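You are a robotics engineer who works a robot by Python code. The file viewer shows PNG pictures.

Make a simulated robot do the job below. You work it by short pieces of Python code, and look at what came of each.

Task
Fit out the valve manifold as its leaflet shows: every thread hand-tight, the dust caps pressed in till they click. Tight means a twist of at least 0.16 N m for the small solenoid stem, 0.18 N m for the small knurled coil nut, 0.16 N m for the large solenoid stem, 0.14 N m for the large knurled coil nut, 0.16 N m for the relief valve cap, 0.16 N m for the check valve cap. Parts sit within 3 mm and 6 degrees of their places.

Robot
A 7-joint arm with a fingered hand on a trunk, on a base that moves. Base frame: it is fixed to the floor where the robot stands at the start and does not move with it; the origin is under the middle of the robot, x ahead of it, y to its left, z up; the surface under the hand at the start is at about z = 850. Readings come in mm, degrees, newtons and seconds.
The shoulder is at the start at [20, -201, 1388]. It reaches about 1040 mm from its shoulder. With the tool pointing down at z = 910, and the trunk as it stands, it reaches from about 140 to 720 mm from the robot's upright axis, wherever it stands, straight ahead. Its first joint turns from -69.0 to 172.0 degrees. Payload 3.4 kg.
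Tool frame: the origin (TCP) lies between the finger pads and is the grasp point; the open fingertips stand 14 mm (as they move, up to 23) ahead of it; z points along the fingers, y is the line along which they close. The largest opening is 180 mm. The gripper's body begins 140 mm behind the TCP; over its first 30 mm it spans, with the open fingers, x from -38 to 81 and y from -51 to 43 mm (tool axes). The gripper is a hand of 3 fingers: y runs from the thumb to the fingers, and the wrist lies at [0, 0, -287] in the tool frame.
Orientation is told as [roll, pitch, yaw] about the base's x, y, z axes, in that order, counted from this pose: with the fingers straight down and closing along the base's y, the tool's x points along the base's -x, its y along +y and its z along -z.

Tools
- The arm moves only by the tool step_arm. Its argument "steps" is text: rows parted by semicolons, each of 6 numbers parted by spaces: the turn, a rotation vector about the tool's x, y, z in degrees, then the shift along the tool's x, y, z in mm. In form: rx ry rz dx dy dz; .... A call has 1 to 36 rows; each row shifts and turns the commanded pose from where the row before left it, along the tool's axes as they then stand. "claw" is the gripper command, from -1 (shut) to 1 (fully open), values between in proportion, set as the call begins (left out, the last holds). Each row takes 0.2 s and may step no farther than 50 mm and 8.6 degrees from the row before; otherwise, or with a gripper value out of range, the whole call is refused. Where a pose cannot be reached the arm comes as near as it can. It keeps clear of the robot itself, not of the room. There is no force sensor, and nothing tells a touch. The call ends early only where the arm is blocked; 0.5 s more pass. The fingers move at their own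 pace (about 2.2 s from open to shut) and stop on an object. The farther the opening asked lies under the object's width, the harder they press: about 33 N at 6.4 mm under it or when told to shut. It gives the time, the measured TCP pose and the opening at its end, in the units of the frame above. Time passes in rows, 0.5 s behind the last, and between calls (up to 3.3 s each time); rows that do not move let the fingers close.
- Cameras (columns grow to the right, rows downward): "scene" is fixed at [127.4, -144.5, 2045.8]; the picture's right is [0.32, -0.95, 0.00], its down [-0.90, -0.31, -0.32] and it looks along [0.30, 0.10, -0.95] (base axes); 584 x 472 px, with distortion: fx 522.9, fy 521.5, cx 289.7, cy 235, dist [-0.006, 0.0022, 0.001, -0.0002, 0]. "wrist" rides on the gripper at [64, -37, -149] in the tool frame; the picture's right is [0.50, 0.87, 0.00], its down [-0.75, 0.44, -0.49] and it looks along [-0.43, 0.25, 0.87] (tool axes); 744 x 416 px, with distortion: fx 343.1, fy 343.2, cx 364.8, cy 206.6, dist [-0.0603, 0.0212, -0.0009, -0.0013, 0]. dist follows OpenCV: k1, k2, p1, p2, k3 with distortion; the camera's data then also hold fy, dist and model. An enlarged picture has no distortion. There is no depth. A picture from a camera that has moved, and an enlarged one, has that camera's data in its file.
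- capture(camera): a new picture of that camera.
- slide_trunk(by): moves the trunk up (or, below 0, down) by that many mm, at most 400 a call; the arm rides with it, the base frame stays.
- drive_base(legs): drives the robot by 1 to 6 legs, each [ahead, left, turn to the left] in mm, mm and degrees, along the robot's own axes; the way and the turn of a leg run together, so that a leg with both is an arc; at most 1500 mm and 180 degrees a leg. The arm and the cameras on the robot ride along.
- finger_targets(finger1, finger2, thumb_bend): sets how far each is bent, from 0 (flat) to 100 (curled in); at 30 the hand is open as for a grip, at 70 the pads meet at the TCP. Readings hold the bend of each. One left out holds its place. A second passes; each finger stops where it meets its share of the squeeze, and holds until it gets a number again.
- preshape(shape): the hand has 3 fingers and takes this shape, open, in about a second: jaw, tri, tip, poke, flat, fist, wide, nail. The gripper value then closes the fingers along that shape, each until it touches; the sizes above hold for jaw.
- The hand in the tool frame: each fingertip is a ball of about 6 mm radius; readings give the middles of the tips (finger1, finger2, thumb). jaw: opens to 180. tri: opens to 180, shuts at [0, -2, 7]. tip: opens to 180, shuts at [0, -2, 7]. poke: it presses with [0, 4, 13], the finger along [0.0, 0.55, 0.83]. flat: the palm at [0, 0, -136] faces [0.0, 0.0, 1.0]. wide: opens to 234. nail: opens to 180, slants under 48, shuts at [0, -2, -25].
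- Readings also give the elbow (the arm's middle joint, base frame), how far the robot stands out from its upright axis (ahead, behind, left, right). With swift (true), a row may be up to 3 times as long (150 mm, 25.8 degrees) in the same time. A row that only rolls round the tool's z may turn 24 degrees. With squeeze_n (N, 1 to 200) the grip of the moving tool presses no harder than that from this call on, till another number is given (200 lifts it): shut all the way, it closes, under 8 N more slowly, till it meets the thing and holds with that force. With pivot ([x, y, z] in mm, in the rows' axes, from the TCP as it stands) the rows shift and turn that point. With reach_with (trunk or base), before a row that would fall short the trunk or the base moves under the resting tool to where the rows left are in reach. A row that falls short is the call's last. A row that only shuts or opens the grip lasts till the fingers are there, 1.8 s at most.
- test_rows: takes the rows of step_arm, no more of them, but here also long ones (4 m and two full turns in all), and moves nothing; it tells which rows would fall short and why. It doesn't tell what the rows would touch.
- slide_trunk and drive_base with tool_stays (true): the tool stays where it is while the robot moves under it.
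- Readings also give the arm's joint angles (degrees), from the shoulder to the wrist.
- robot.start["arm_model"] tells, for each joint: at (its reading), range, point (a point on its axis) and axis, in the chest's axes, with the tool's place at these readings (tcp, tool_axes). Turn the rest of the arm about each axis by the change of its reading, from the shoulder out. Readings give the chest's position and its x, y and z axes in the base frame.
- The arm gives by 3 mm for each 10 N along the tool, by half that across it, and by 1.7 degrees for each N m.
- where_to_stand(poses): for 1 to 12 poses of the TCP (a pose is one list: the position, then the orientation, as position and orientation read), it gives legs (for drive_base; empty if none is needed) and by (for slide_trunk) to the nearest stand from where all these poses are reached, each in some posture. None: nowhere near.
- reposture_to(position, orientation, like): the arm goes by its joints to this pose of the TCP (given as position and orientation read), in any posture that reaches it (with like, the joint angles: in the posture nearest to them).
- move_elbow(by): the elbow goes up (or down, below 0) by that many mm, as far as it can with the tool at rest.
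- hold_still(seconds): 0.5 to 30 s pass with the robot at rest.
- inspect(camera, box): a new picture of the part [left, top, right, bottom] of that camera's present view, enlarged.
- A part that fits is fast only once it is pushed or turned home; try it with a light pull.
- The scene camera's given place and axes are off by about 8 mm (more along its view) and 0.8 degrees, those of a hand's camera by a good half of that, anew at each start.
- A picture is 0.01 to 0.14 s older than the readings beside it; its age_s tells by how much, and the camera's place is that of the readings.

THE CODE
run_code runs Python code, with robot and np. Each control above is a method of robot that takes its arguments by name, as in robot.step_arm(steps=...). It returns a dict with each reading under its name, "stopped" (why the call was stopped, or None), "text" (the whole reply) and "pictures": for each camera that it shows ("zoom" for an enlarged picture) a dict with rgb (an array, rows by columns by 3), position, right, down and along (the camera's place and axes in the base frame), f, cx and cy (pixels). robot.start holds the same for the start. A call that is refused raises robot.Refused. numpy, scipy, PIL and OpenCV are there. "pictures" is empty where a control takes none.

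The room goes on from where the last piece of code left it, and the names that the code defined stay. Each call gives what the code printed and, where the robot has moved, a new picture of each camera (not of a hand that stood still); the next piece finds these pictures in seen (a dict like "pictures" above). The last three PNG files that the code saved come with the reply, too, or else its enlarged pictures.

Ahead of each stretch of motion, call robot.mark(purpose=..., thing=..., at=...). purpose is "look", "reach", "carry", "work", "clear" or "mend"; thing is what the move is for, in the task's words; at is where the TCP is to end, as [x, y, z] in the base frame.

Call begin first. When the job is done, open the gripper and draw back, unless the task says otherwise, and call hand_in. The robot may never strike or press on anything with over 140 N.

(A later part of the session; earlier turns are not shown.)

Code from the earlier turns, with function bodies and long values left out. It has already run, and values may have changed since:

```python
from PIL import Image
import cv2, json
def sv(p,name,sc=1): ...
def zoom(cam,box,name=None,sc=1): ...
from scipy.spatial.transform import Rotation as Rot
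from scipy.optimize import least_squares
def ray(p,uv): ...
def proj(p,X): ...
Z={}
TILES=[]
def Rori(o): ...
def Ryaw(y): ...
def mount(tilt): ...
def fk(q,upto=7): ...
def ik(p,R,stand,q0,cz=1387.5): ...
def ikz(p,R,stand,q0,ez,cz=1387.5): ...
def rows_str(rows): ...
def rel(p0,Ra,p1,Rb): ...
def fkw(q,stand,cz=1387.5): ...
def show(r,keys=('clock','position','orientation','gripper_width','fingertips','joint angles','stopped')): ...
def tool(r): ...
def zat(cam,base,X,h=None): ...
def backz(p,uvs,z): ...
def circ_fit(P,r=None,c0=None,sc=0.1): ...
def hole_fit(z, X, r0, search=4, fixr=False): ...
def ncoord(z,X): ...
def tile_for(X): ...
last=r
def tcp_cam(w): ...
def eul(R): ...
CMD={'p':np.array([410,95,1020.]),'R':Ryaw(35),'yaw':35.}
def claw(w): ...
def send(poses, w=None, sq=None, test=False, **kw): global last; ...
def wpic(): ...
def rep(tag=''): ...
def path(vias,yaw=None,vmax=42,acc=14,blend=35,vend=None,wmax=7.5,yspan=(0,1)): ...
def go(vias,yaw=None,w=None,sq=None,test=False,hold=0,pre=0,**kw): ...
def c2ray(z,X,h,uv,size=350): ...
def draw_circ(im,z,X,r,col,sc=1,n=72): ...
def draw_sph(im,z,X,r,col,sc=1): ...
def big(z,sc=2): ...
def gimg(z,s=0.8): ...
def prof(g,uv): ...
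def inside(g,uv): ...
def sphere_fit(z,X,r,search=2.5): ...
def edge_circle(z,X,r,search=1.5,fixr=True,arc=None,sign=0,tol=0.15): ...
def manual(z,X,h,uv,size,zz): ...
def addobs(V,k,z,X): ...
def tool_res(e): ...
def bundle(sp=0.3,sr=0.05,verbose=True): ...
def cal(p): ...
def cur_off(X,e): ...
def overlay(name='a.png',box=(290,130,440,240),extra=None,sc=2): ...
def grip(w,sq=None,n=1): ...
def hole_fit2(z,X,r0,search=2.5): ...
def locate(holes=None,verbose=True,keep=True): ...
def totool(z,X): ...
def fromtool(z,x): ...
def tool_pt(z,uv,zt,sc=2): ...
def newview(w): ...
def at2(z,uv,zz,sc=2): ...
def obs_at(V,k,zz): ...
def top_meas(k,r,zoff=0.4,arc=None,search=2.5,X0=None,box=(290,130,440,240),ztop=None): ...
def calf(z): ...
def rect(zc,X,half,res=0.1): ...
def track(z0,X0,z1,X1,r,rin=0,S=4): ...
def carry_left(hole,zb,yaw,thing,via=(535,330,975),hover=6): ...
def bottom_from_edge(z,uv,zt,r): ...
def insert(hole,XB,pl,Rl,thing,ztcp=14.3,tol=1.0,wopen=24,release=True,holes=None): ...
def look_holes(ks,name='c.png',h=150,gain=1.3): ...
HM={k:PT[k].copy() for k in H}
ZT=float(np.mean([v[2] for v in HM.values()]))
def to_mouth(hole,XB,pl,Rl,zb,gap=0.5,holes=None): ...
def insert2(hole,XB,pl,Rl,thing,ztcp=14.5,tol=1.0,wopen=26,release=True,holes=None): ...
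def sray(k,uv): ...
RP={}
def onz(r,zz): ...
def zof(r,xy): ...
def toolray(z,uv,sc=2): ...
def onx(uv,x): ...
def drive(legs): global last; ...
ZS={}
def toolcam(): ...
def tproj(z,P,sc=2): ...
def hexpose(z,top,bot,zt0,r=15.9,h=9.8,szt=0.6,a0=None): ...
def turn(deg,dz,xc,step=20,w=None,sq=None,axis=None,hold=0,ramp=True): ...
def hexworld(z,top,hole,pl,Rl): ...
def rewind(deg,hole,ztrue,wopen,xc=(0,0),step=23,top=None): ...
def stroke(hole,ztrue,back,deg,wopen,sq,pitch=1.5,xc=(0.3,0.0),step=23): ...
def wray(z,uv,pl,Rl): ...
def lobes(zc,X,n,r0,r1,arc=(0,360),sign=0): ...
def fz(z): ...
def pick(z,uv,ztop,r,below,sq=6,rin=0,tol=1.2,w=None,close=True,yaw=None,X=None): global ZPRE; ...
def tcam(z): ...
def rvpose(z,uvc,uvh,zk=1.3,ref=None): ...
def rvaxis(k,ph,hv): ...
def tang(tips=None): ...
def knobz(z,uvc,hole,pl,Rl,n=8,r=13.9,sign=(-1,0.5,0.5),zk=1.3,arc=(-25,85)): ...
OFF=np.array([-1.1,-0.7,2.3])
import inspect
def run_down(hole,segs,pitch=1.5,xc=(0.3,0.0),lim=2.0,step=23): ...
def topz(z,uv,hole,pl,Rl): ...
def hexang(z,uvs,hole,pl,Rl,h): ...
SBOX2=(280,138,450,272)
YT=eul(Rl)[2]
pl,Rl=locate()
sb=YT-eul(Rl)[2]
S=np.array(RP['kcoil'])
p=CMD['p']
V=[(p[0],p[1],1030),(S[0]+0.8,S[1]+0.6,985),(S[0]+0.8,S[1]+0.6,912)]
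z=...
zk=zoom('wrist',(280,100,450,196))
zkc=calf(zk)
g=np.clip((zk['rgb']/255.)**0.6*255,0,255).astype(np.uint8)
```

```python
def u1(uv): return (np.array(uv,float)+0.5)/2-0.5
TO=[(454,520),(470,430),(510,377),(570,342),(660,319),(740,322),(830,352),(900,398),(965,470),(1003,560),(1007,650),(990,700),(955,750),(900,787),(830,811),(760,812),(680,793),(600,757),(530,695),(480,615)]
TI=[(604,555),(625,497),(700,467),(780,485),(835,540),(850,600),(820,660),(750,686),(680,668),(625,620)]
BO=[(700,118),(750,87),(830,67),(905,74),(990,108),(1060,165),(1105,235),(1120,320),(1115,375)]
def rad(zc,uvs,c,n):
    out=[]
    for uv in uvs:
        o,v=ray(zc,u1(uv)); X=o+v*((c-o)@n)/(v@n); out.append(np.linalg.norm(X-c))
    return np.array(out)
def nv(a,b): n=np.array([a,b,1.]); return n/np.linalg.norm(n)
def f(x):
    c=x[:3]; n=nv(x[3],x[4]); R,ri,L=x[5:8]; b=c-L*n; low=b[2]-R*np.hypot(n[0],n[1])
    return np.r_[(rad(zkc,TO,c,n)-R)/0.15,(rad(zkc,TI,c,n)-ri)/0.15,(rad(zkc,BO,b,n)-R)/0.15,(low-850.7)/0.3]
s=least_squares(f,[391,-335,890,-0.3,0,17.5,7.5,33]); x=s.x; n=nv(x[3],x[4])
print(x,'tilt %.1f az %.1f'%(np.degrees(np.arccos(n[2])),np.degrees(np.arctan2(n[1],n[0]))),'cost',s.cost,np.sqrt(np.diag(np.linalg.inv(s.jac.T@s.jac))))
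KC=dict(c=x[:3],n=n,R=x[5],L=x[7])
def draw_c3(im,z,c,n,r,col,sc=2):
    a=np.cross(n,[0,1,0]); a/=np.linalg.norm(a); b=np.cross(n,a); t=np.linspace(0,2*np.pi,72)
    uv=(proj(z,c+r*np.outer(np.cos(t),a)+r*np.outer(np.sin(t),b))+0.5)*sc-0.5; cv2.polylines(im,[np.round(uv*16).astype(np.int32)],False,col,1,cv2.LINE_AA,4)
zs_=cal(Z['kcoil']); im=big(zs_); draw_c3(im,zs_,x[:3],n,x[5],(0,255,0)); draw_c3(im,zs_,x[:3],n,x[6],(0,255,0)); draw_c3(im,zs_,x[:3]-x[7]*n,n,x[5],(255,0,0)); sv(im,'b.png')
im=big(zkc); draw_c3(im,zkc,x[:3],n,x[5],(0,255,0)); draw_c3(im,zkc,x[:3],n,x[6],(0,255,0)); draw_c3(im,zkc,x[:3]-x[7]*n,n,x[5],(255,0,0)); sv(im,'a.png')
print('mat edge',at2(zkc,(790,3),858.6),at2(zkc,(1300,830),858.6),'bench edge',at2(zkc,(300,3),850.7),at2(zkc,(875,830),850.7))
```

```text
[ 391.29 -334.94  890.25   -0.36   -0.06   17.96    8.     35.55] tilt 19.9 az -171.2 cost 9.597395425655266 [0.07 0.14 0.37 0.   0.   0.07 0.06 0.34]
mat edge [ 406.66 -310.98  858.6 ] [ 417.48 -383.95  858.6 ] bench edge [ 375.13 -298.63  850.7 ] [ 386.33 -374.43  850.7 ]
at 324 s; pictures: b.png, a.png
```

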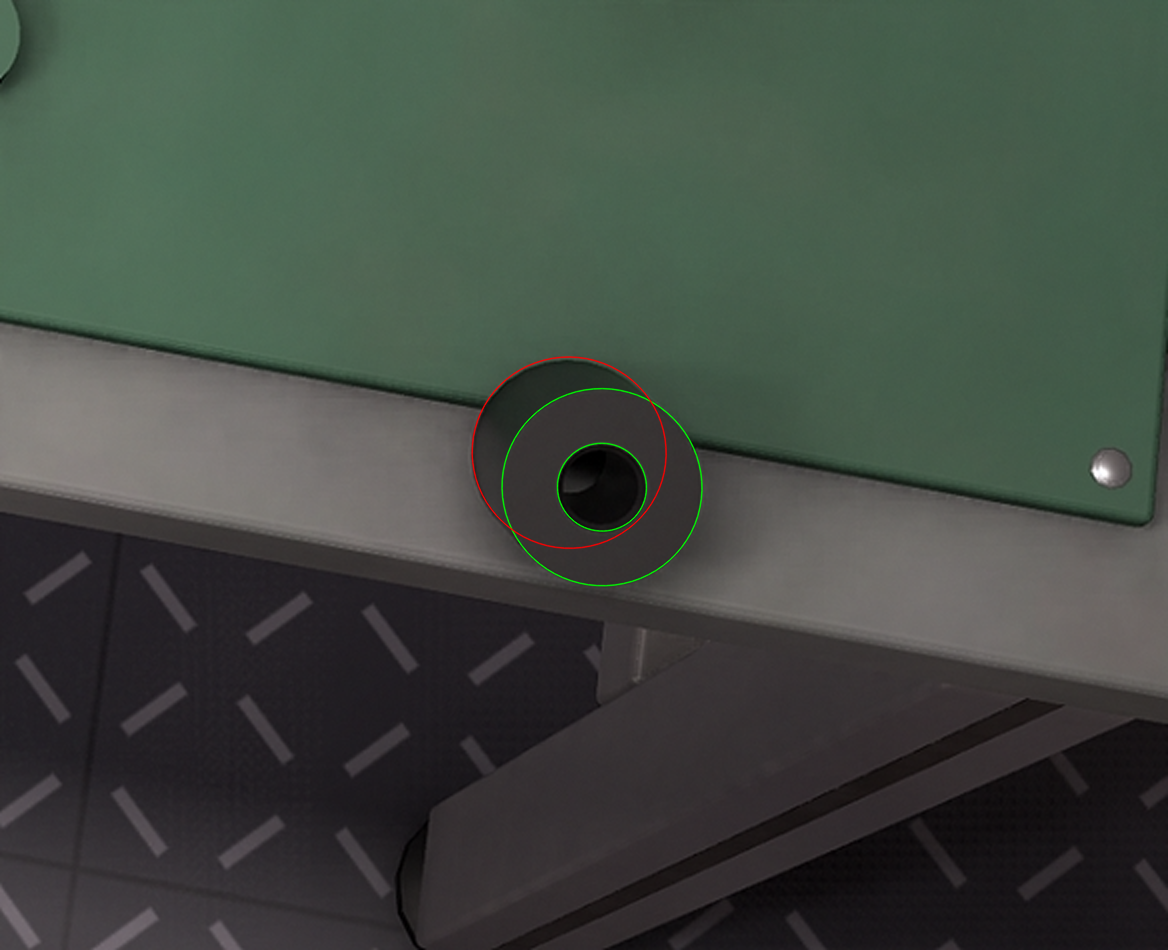

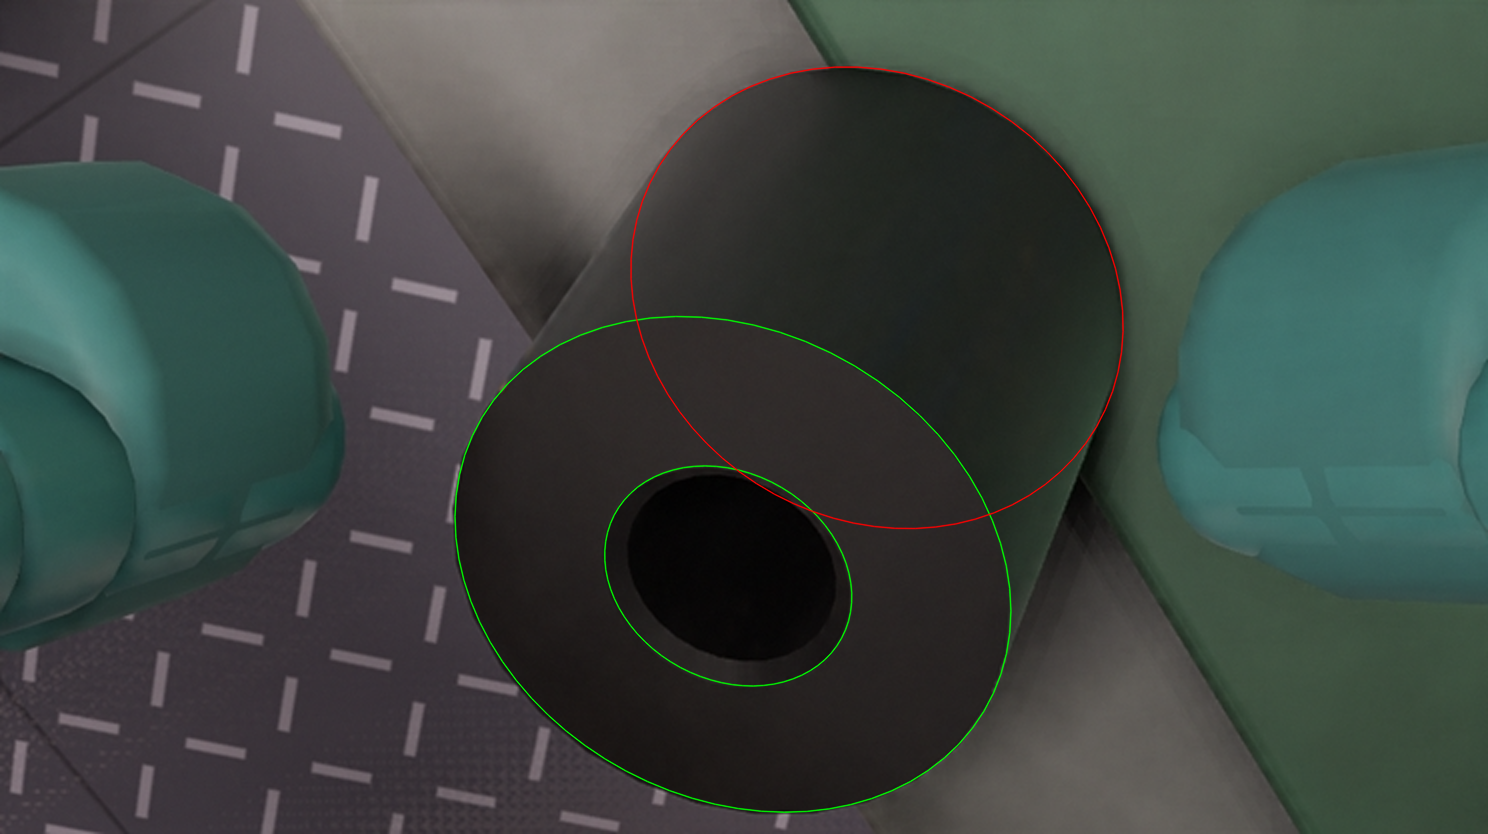

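```python
def Rt(n,s=1.0):
    a=np.cross([0,0,1.],n); return Rot.from_rotvec(a/np.linalg.norm(a)*np.arccos(n[2])*s).as_matrix()
c,n=KC['c'],KC['n']; dev=0.5*(zkc['tcp']-CMD['p'])+0.5*OFF; print(dev)
p0=CMD['p'].copy(); g=c-5*n-dev
pts=[p0+(g+20*n-p0)*0.3,p0+(g+17*n-p0)*0.75,g+13*n,g+7*n,g+2*n,g]
ss=[0.2,0.55,0.85,1,1,1]
POS=[(q,Rt(n,s_)@Ryaw(216)) for q,s_ in zip(pts,ss)]
for q,B in POS:
    out=[]
    for t in last['fingertips']:
        X=q+dev+B@np.array(t)-c; h=X@n; r=np.linalg.norm(X-h*n); out.append(np.hypot(max(r-18,0),max(h,0))-6.5)
    print(q,np.round(out,1))
print(send(POS,test=True))
```

```text
[-0.33 -1.44  1.  ]
[ 390.34 -334.68  909.41] [ 9.9 15.5 14.2]
[ 388.68 -334.31  903.4 ] [ 7.8 11.2 10.5]
[ 388.94 -333.91  896.77] [6.9 8.7 8.5]
[ 390.96 -333.6   891.13] [7.3 8.4 8.2]
[ 392.64 -333.34  886.43] [7.3 8.4 8.2]
[ 393.31 -333.24  884.55] [7.3 8.4 8.2]
every row is in reach
fingertips at the last pose, as now bent (base frame): [[425.0, -331.0, 890.0], [382.0, -365.0, 873.0], [376.0, -307.0, 874.0]]
at 324 s; pictures: scene, wrist
```

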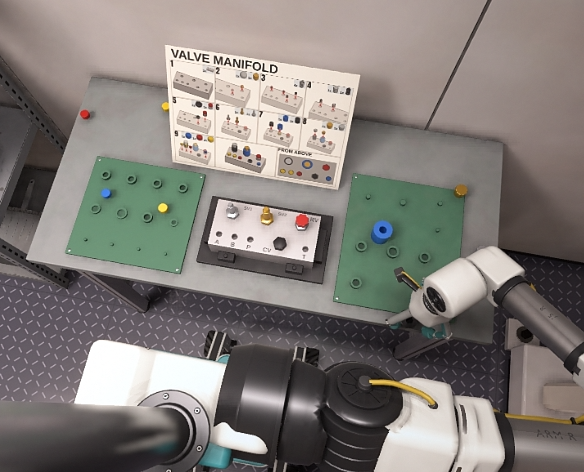

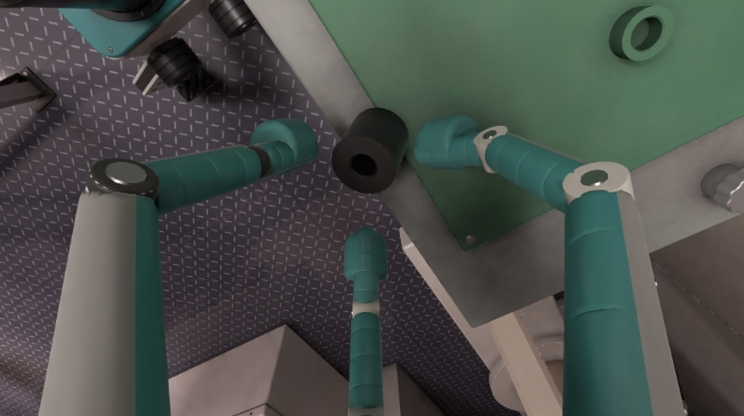

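```python
pts=[p0+(g+23*n-p0)*0.15,p0+(g+23*n-p0)*0.5,p0+(g+21*n-p0)*0.8,g+18*n,g+13*n,g+7*n,g+2*n,g]
ss=[0.15,0.45,0.75,0.95,1,1,1,1]
POS=[(q,Rt(n,s_)@Ryaw(216)) for q,s_ in zip(pts,ss)]
robot.mark(purpose='reach',thing='black coil',at=[float(v) for v in c-5*n])
send(POS); rep(); KBOX=(280,125,450,245); z=overlay(box=KBOX)
```

```text
t 326.0 cmd [ 393.31 -333.24  884.55] dev [-0.21 -0.2   2.9 ] rot [-0.1   0.03  0.04] read [-1.11 -1.16  1.65] 
   w 53.5 tips [[27.7, 15.7, 7.7], [-28.5, 16.5, 7.4], [0.4, -32.7, 6.9]] q [46.4, 96.4, -92.8, 136.7, -146.1, 46.0, -53.4] yaw 216
at 326 s; pictures: scene, wrist, a.png
```

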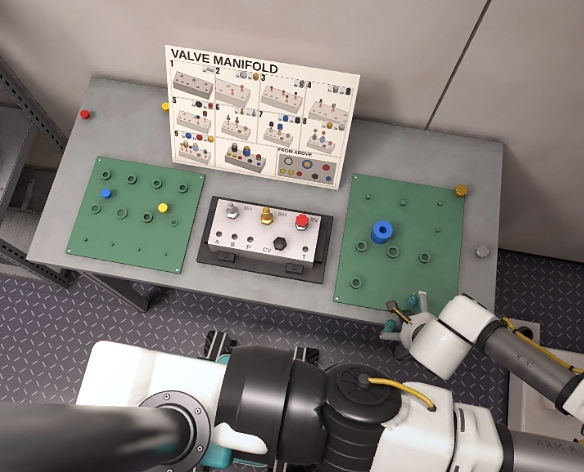

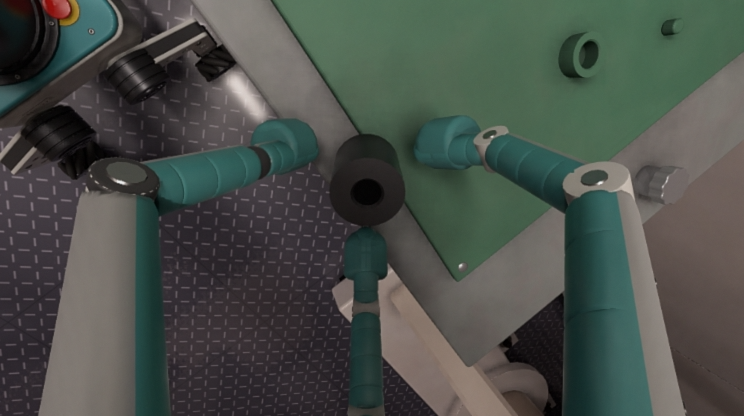

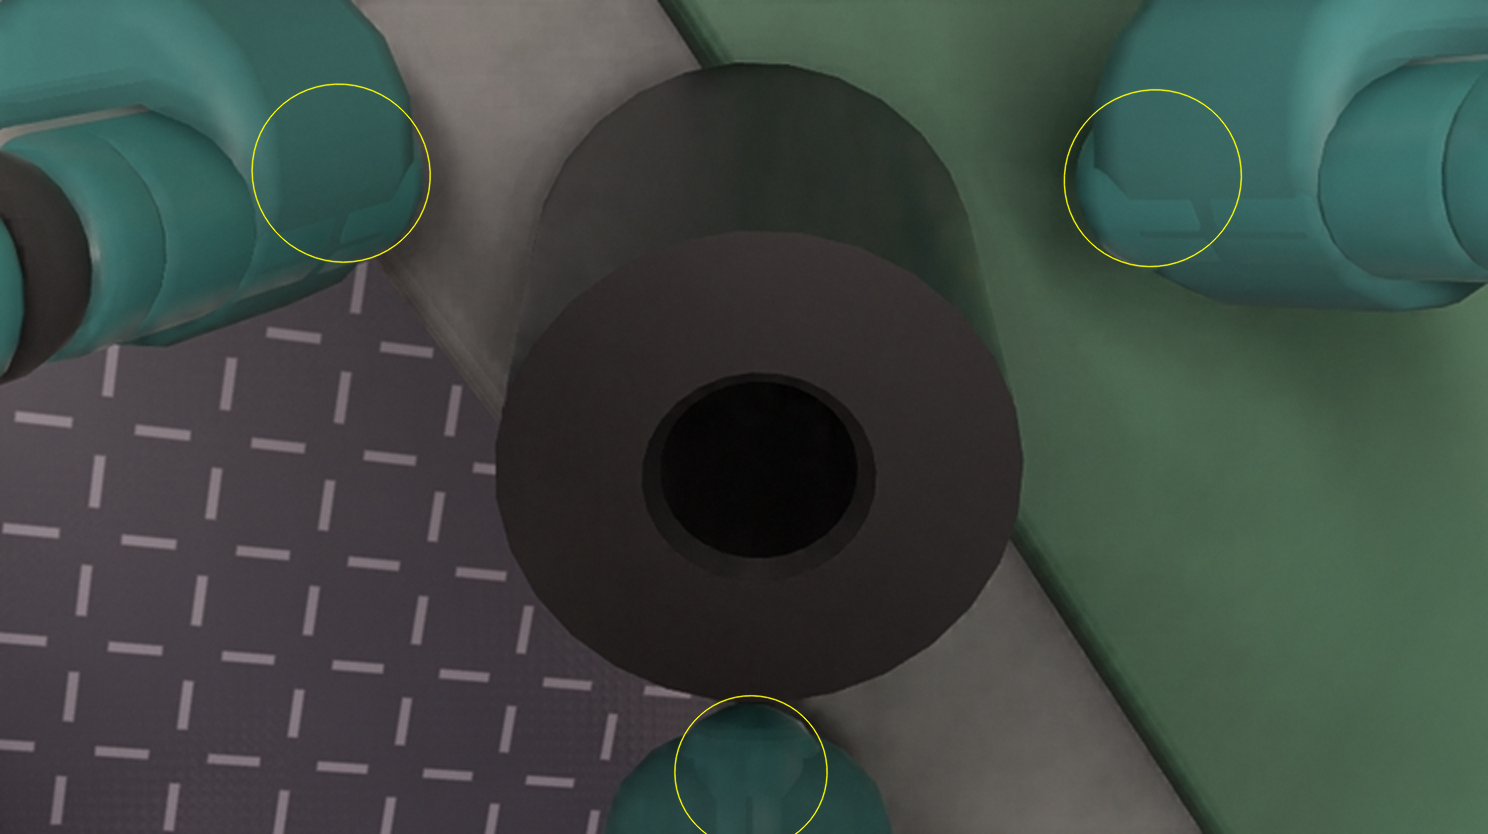

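```python
def cylfit(z,x0,R,L,ri=None,zs=0.5,name='a.png',arcb=(-100,40),search=(1.8,0.8,0.4),arct=(0,360)):
    """x=(cx,cy,cz,tx,ty): top centre in the tool frame, and the axis' slope (tool xy per mm of tool z)"""
    g=gimg(z,0.7); x=np.array(x0,float); z0=x[2]
    def ring(x,r,d,t):
        a=nv(x[3],x[4]); e1=np.cross([0,1,0],a); e1/=np.linalg.norm(e1); e2=np.cross(a,e1)
        return x[:3]+d*a+np.outer(r*np.cos(t),e1)+np.outer(r*np.sin(t),e2)
    sets=[(R,0,np.radians(np.arange(*arct,4)))]+([(R,L,np.radians(np.arange(*arcb,4)))] if L else [])+([(ri,0,np.radians(np.arange(0,360,8)))] if ri else [])
    for s_ in search:
        obs=[]
        for r,d,ts in sets:
            for t in ts:
                rr=np.arange(r-s_,r+s_,0.03); uv2=tproj(z,ring(x,rr,d,np.full(len(rr),t))); uv=(uv2+0.5)/2-0.5
                if not inside(g,uv): continue
                G=np.linalg.norm(np.gradient(np.log(prof(g,uv)+15),axis=0),axis=1); j=np.argmax(G)
                if 0<j<len(rr)-1: obs.append((r,d,t,uv2[j],(uv2[-1]-uv2[0])/np.sum((uv2[-1]-uv2[0])**2)*(rr[-1]-rr[0])))
        o,Rc=toolcam(); U=np.array([(q[3]+0.5)/2-0.5 for q in obs]); Vv=np.c_[(U[:,0]-z['cx'])/z['f'],(U[:,1]-z['cy'])/z['f'],np.ones(len(U))]@Rc.T
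        rs=np.array([q[0] for q in obs]); ds=np.array([q[1] for q in obs])
        def f(x):
            a=nv(x[3],x[4]); C=x[:3]+np.outer(ds,a); X=o+Vv*(((C-o)@a)/(Vv@a))[:,None]
            return np.r_[(np.linalg.norm(X-C,axis=1)-rs)/0.08,(x[2]-z0)/zs,x[3:]/0.08]
        s=least_squares(f,x,loss='cauchy'); x=s.x
    im=big(z)
    for r,d,ts in sets: cv2.polylines(im,[np.round(tproj(z,ring(x,r,d,np.linspace(0,6.283,90)))*16).astype(np.int32)],False,(0,255,0) if d==0 else (255,0,0),1,cv2.LINE_AA,4)
    sv(im,name); b=x[:3]+(L or 0)*nv(x[3],x[4])
    print('top',x[:3],'tilt deg',np.degrees(x[3:]),'bottom',b,'inliers %.2f'%np.mean(np.abs(s.fun)<2)); return x,b
zc=calf(z); x0=zc['tR'].T@(c-zc['tcp']); print(x0)
xk,bk=cylfit(z,np.r_[x0,0,0],17.96,35.55,8.0,zs=1.0)
```

```text
[-1.09  0.8  -4.27]
top [-0.91  1.   -3.69] tilt deg [-0.23 -0.25] bottom [-1.05  0.84 31.86] inliers 0.98
at 326 s; pictures: a.png
```

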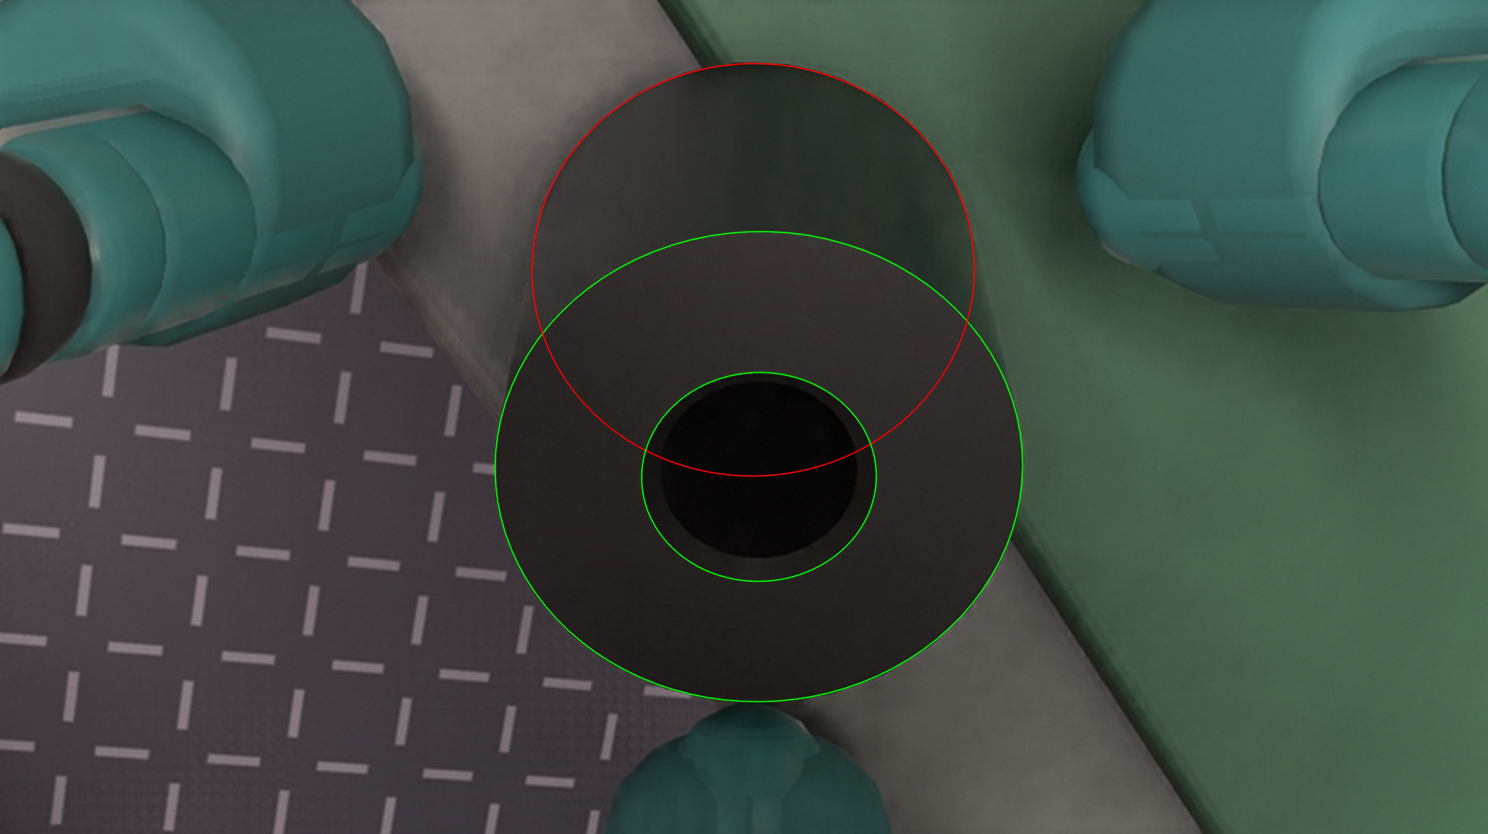

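```python
grip(0,7); rep(); z=zoom('wrist',KBOX); xk,bk=cylfit(z,xk+[0.5,-0.5,0,0,0],17.96,35.55,8.0,zs=1.0,arcb=(-70,10))
```

```text
t 327.6 cmd [ 393.31 -333.24  884.55] dev [ 0.27 -0.55  2.75] rot [-0.15  0.02  0.01] read [-0.61 -1.56  1.55] 
   w 29.8 tips [[18.0, 11.3, 7.3], [-20.4, 13.7, 7.7], [-0.3, -19.8, 7.8]] q [46.5, 96.4, -92.8, 136.6, -146.0, 46.0, -53.4] yaw 216
top [-1.53  1.03 -4.17] tilt deg [ 0.08 -0.42] bottom [-1.48  0.77 31.38] inliers 0.97
at 328 s; pictures: scene, wrist, a.png
```

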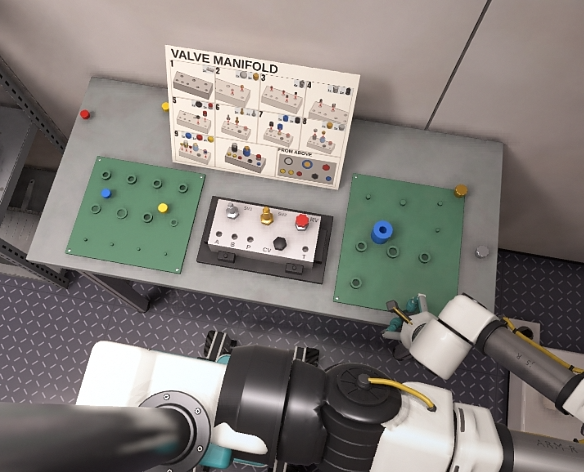

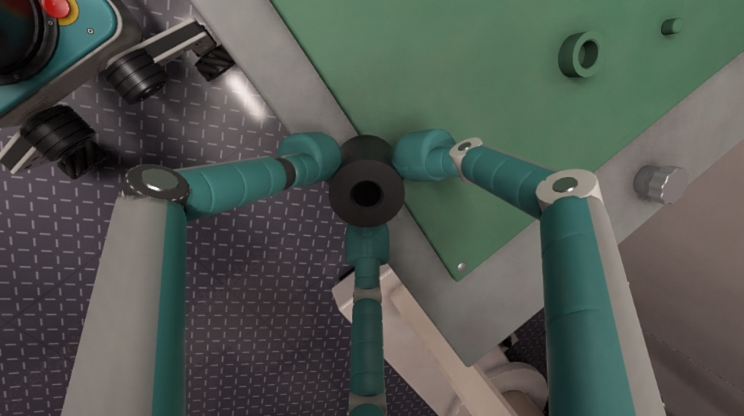

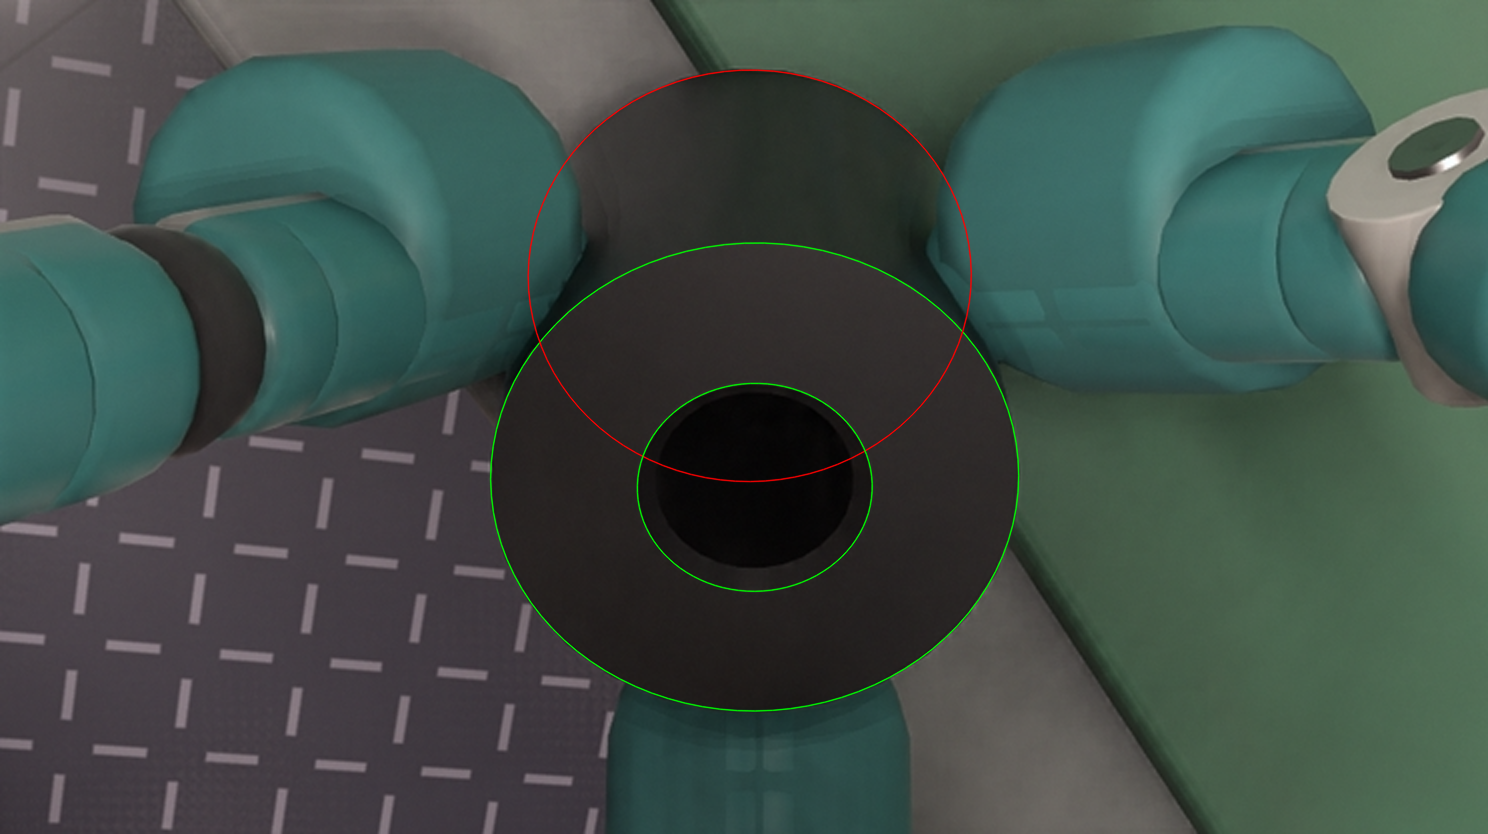

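```python
t=HM['SV1']; p=CMD['p'].copy(); OFF[:]=[-0.9,-0.7,1.7]
robot.mark(purpose='carry',thing='black coil',at=[float(t[0]),float(t[1]),ZT+43])
tt=t-OFF-Ryaw(308)@np.r_[bk[:2],0]
V=[(p[0],p[1],965),(430,-150,1038),(tt[0],tt[1],1042),(tt[0],tt[1],ZT+57+5+31.4-OFF[2])]
poses,y1=path(V,308,blend=42,acc=9,vend=7,vmax=40,yspan=(0.12,0.95)); N=len(poses); print(N)
ss=np.clip(1-(np.arange(N)-1)/8,0,1); ss=3*ss**2-2*ss**3
poses=[(q,Rt(n,s_)@B) for (q,B),s_ in zip(poses,ss)]
print(send(poses,test=True))
send(poses,sq=10); CMD['yaw']=y1; rep(); pl,Rl=locate(); print(pl-t)
z=zoom('wrist',KBOX); xk,bk=cylfit(z,xk,17.96,35.55,8.0,zs=1.0,arcb=(-70,10))
```

```text
19
every row is in reach
fingertips at the last pose, as now bent (base frame): [[487.0, 136.0, 1010.0], [512.0, 108.0, 1010.0], [474.0, 103.0, 1010.0]]
 t 332.6 cmd [ 490.2   116.86 1014.38] dev [-2.39 -0.89  0.87] rot [ 0.38 -0.03 -0.41] read [-1.   -1.16  2.52] 
   w 30.5 tips [[17.1, 10.1, 7.5], [-20.3, 11.9, 7.1], [-0.3, -19.8, 7.8]] q [73.7, 17.0, -82.7, 98.6, -105.5, 94.3, -129.4] yaw 308
locate {'A': 90, 'P': 90, 'B': 90} corr [ 1.21  0.    0.36 -0.01 -0.01  0.07] sd [0.17 0.17 0.36] cost 1.0 
   true-cmd [-1.18 -0.89  1.23] rot [ 0.38 -0.04 -0.34]
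[-1.8   0.51 92.93]
top [-1.76  0.88 -4.03] tilt deg [ 0.17 -0.56] bottom [-1.65  0.54 31.51] inliers 0.96
at 333 s; pictures: scene, wrist, a.png
```

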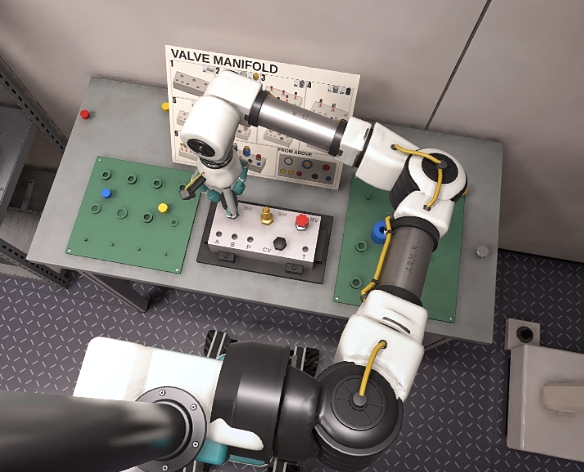

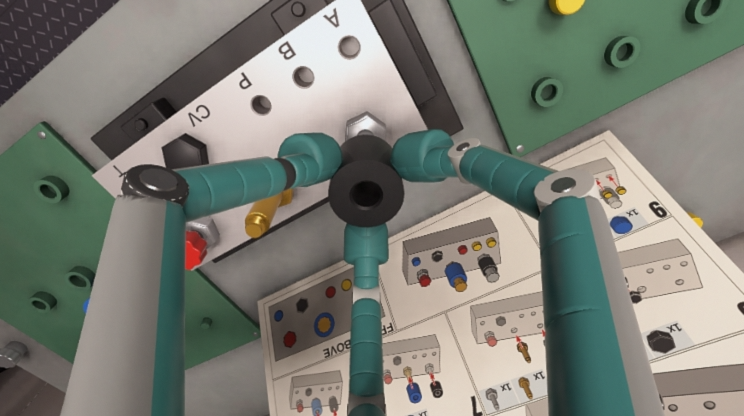

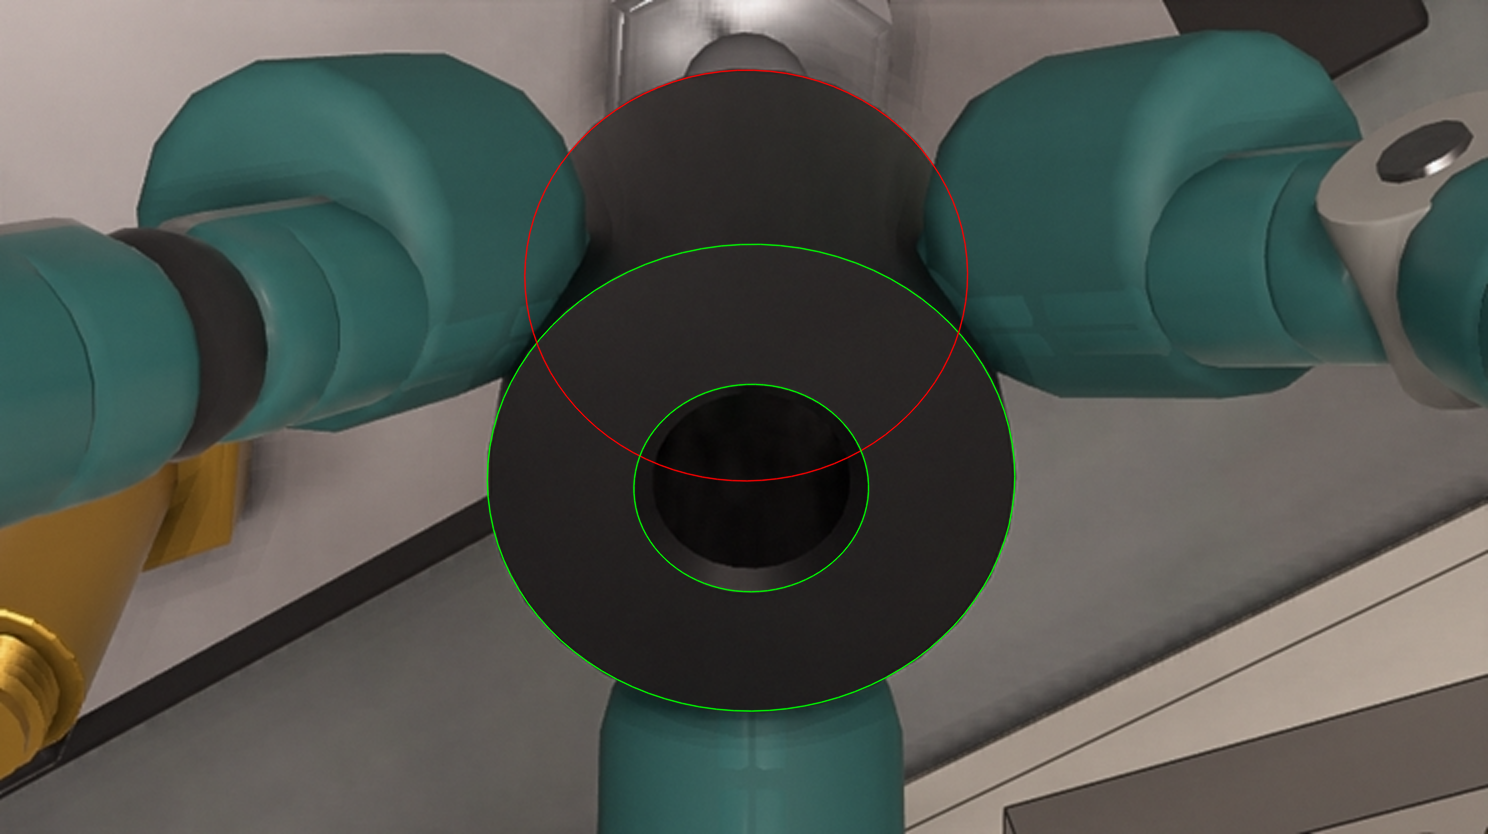

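```python
e=pl+Rl@bk-t; print(e)
p=CMD['p'].copy(); d=-0.9*e[:2]
go([p+np.r_[d,-3],p+np.r_[d,42-e[2]]],vmax=5,acc=3,vend=3,blend=1)
pl,Rl=locate(); z=zoom('wrist',KBOX); xk,bk=cylfit(z,xk,17.96,35.55,8.0,zs=1.0,arcb=(-70,10)); e=pl+Rl@bk-t; print(e)
if e[2]<43.6:
    p=CMD['p'].copy(); d=-0.5*e[:2]
    go([p+np.r_[d,11.0-e[2]]],vmax=8,acc=4,vend=2.5)
    pl,Rl=locate(); z=zoom('wrist',KBOX); xk,bk=cylfit(z,xk,17.96,35.55,8.0,zs=1.0,arcb=(-70,10)); e=pl+Rl@bk-t; print(e)
rep()
```

```text
[-0.34 -0.26 61.41]
locate {'A': 90, 'P': 90, 'B': 90} corr [-0.42  0.48  0.53 -0.    0.01 -0.  ] sd [0.14 0.15 0.34] cost 0.4 
   true-cmd [-1.63 -0.99  2.12] rot [ 0.39 -0.11 -0.3 ]
top [-1.82  0.91 -4.01] tilt deg [ 0.13 -0.57] bottom [-1.73  0.56 31.54] inliers 0.94
[-0.38 -0.17 42.86]
locate {'A': 90, 'P': 85, 'B': 90, 'T': 81} corr [ 0.08 -0.91 -0.39  0.09  0.01  0.  ] sd [0.09 0.07 0.35] cost 1.1 
   true-cmd [-1.06 -1.3   3.29] rot [ 0.39 -0.18 -0.29]
top [-1.58  0.79 -4.14] tilt deg [-0.05 -0.6 ] bottom [-1.61  0.42 31.41] inliers 0.95
[ 0.24 -0.38 12.3 ]
 t 335.8 cmd [490.69 117.18 963.11] dev [-1.13 -0.39  3.67] rot [ 0.3  -0.19 -0.3 ] read [-0.89 -1.08  3.79] 
   w 30.5 tips [[17.1, 10.1, 7.5], [-20.3, 11.9, 7.1], [-0.3, -19.8, 7.8]] q [70.4, 17.1, -85.6, 96.4, -109.1, 90.2, -130.8] yaw 308
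at 336 s; pictures: scene, wrist, a.png
```

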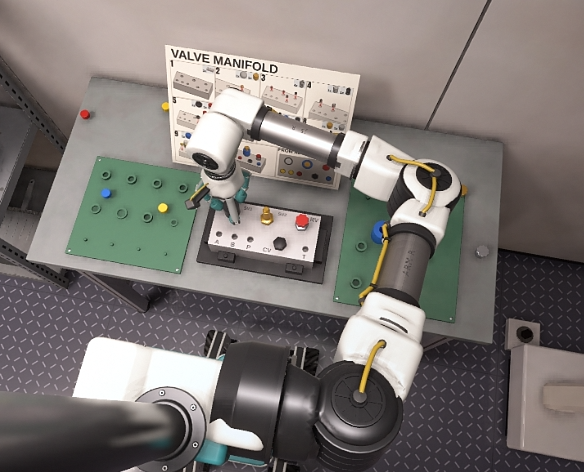

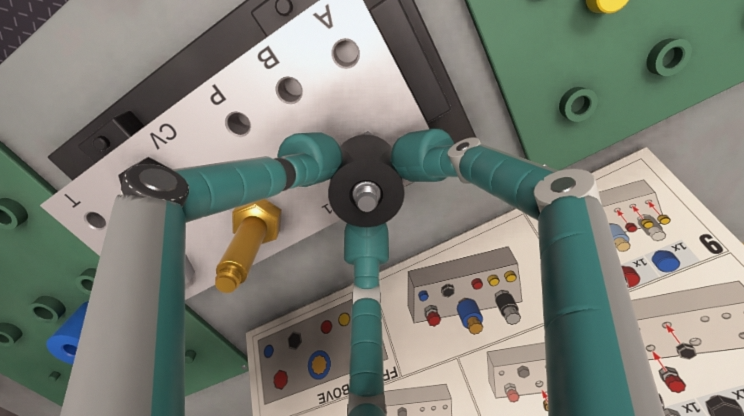

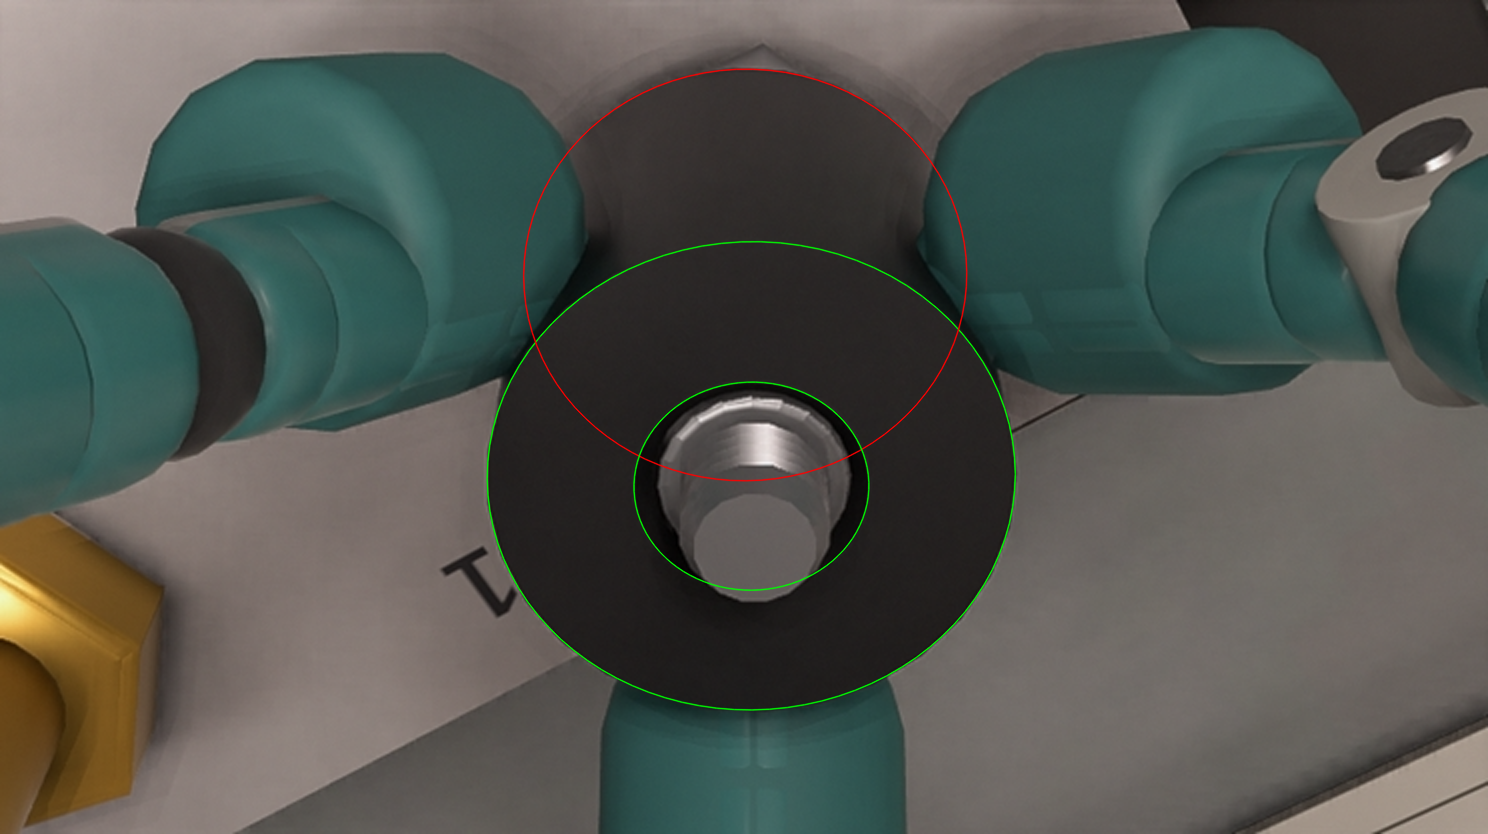

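```python
robot.mark(purpose='clear',thing='black coil',at=[490.8,115.5,966.0])
grip(52); pl,Rl=locate(); z=zoom('wrist',KBOX); xk,bk=cylfit(z,xk,17.96,35.55,8.0,zs=1.0,arcb=(-70,10),name='b.png'); print('seated',pl+Rl@bk-t, pl+Rl@xk[:3]-t)
S=np.array(RP['bcoil']); print(S); p=CMD['p']
V=[(p[0],p[1],1030),(S[0]+0.8,S[1]+0.6,1000),(S[0]+0.8,S[1]+0.6,924)]
print(go(V,264,test=True,blend=34,vend=7,yspan=(0.1,0.9)))
robot.mark(purpose='reach',thing='blue coil',at=[572.4,-222.3,897.0])
go(V,264,w=58,blend=34,vend=7,yspan=(0.1,0.9)); rep()
z=overlay(box=(270,95,460,215))
```

```text
locate {'A': 90, 'P': 85, 'B': 90} corr [-0.2   0.18  0.26 -0.01  0.    0.09] sd [0.09 0.12 0.3 ] cost 0.5 
   true-cmd [-1.04 -1.68  2.38] rot [ 0.38 -0.17 -0.38]
top [-1.31  1.07 -5.06] tilt deg [ 0.02 -0.46] bottom [-1.3   0.78 30.49] inliers 0.95
seated [ 0.33 -0.31 12.32] [ 0.46 -0.38 47.87]
[ 572.43 -222.27  900.27]
every row is in reach
fingertips at the last pose, as now bent (base frame): [[591.0, -197.0, 919.0], [585.0, -253.0, 919.0], [540.0, -220.0, 919.0]]
 t 340.7 cmd [ 573.23 -221.67  924.  ] dev [-2.59 -1.9   0.3 ] rot [ 0.08 -0.19 -0.3 ] read [-2.73 -3.53  2.  ] 
   w 57.9 tips [[31.0, 17.8, 6.4], [-30.6, 17.7, 7.3], [-0.3, -34.9, 7.7]] q [60.9, 62.1, -78.5, 102.9, -106.8, 78.8, -124.4] yaw 264
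at 341 s; pictures: scene, wrist, b.png, a.png
```

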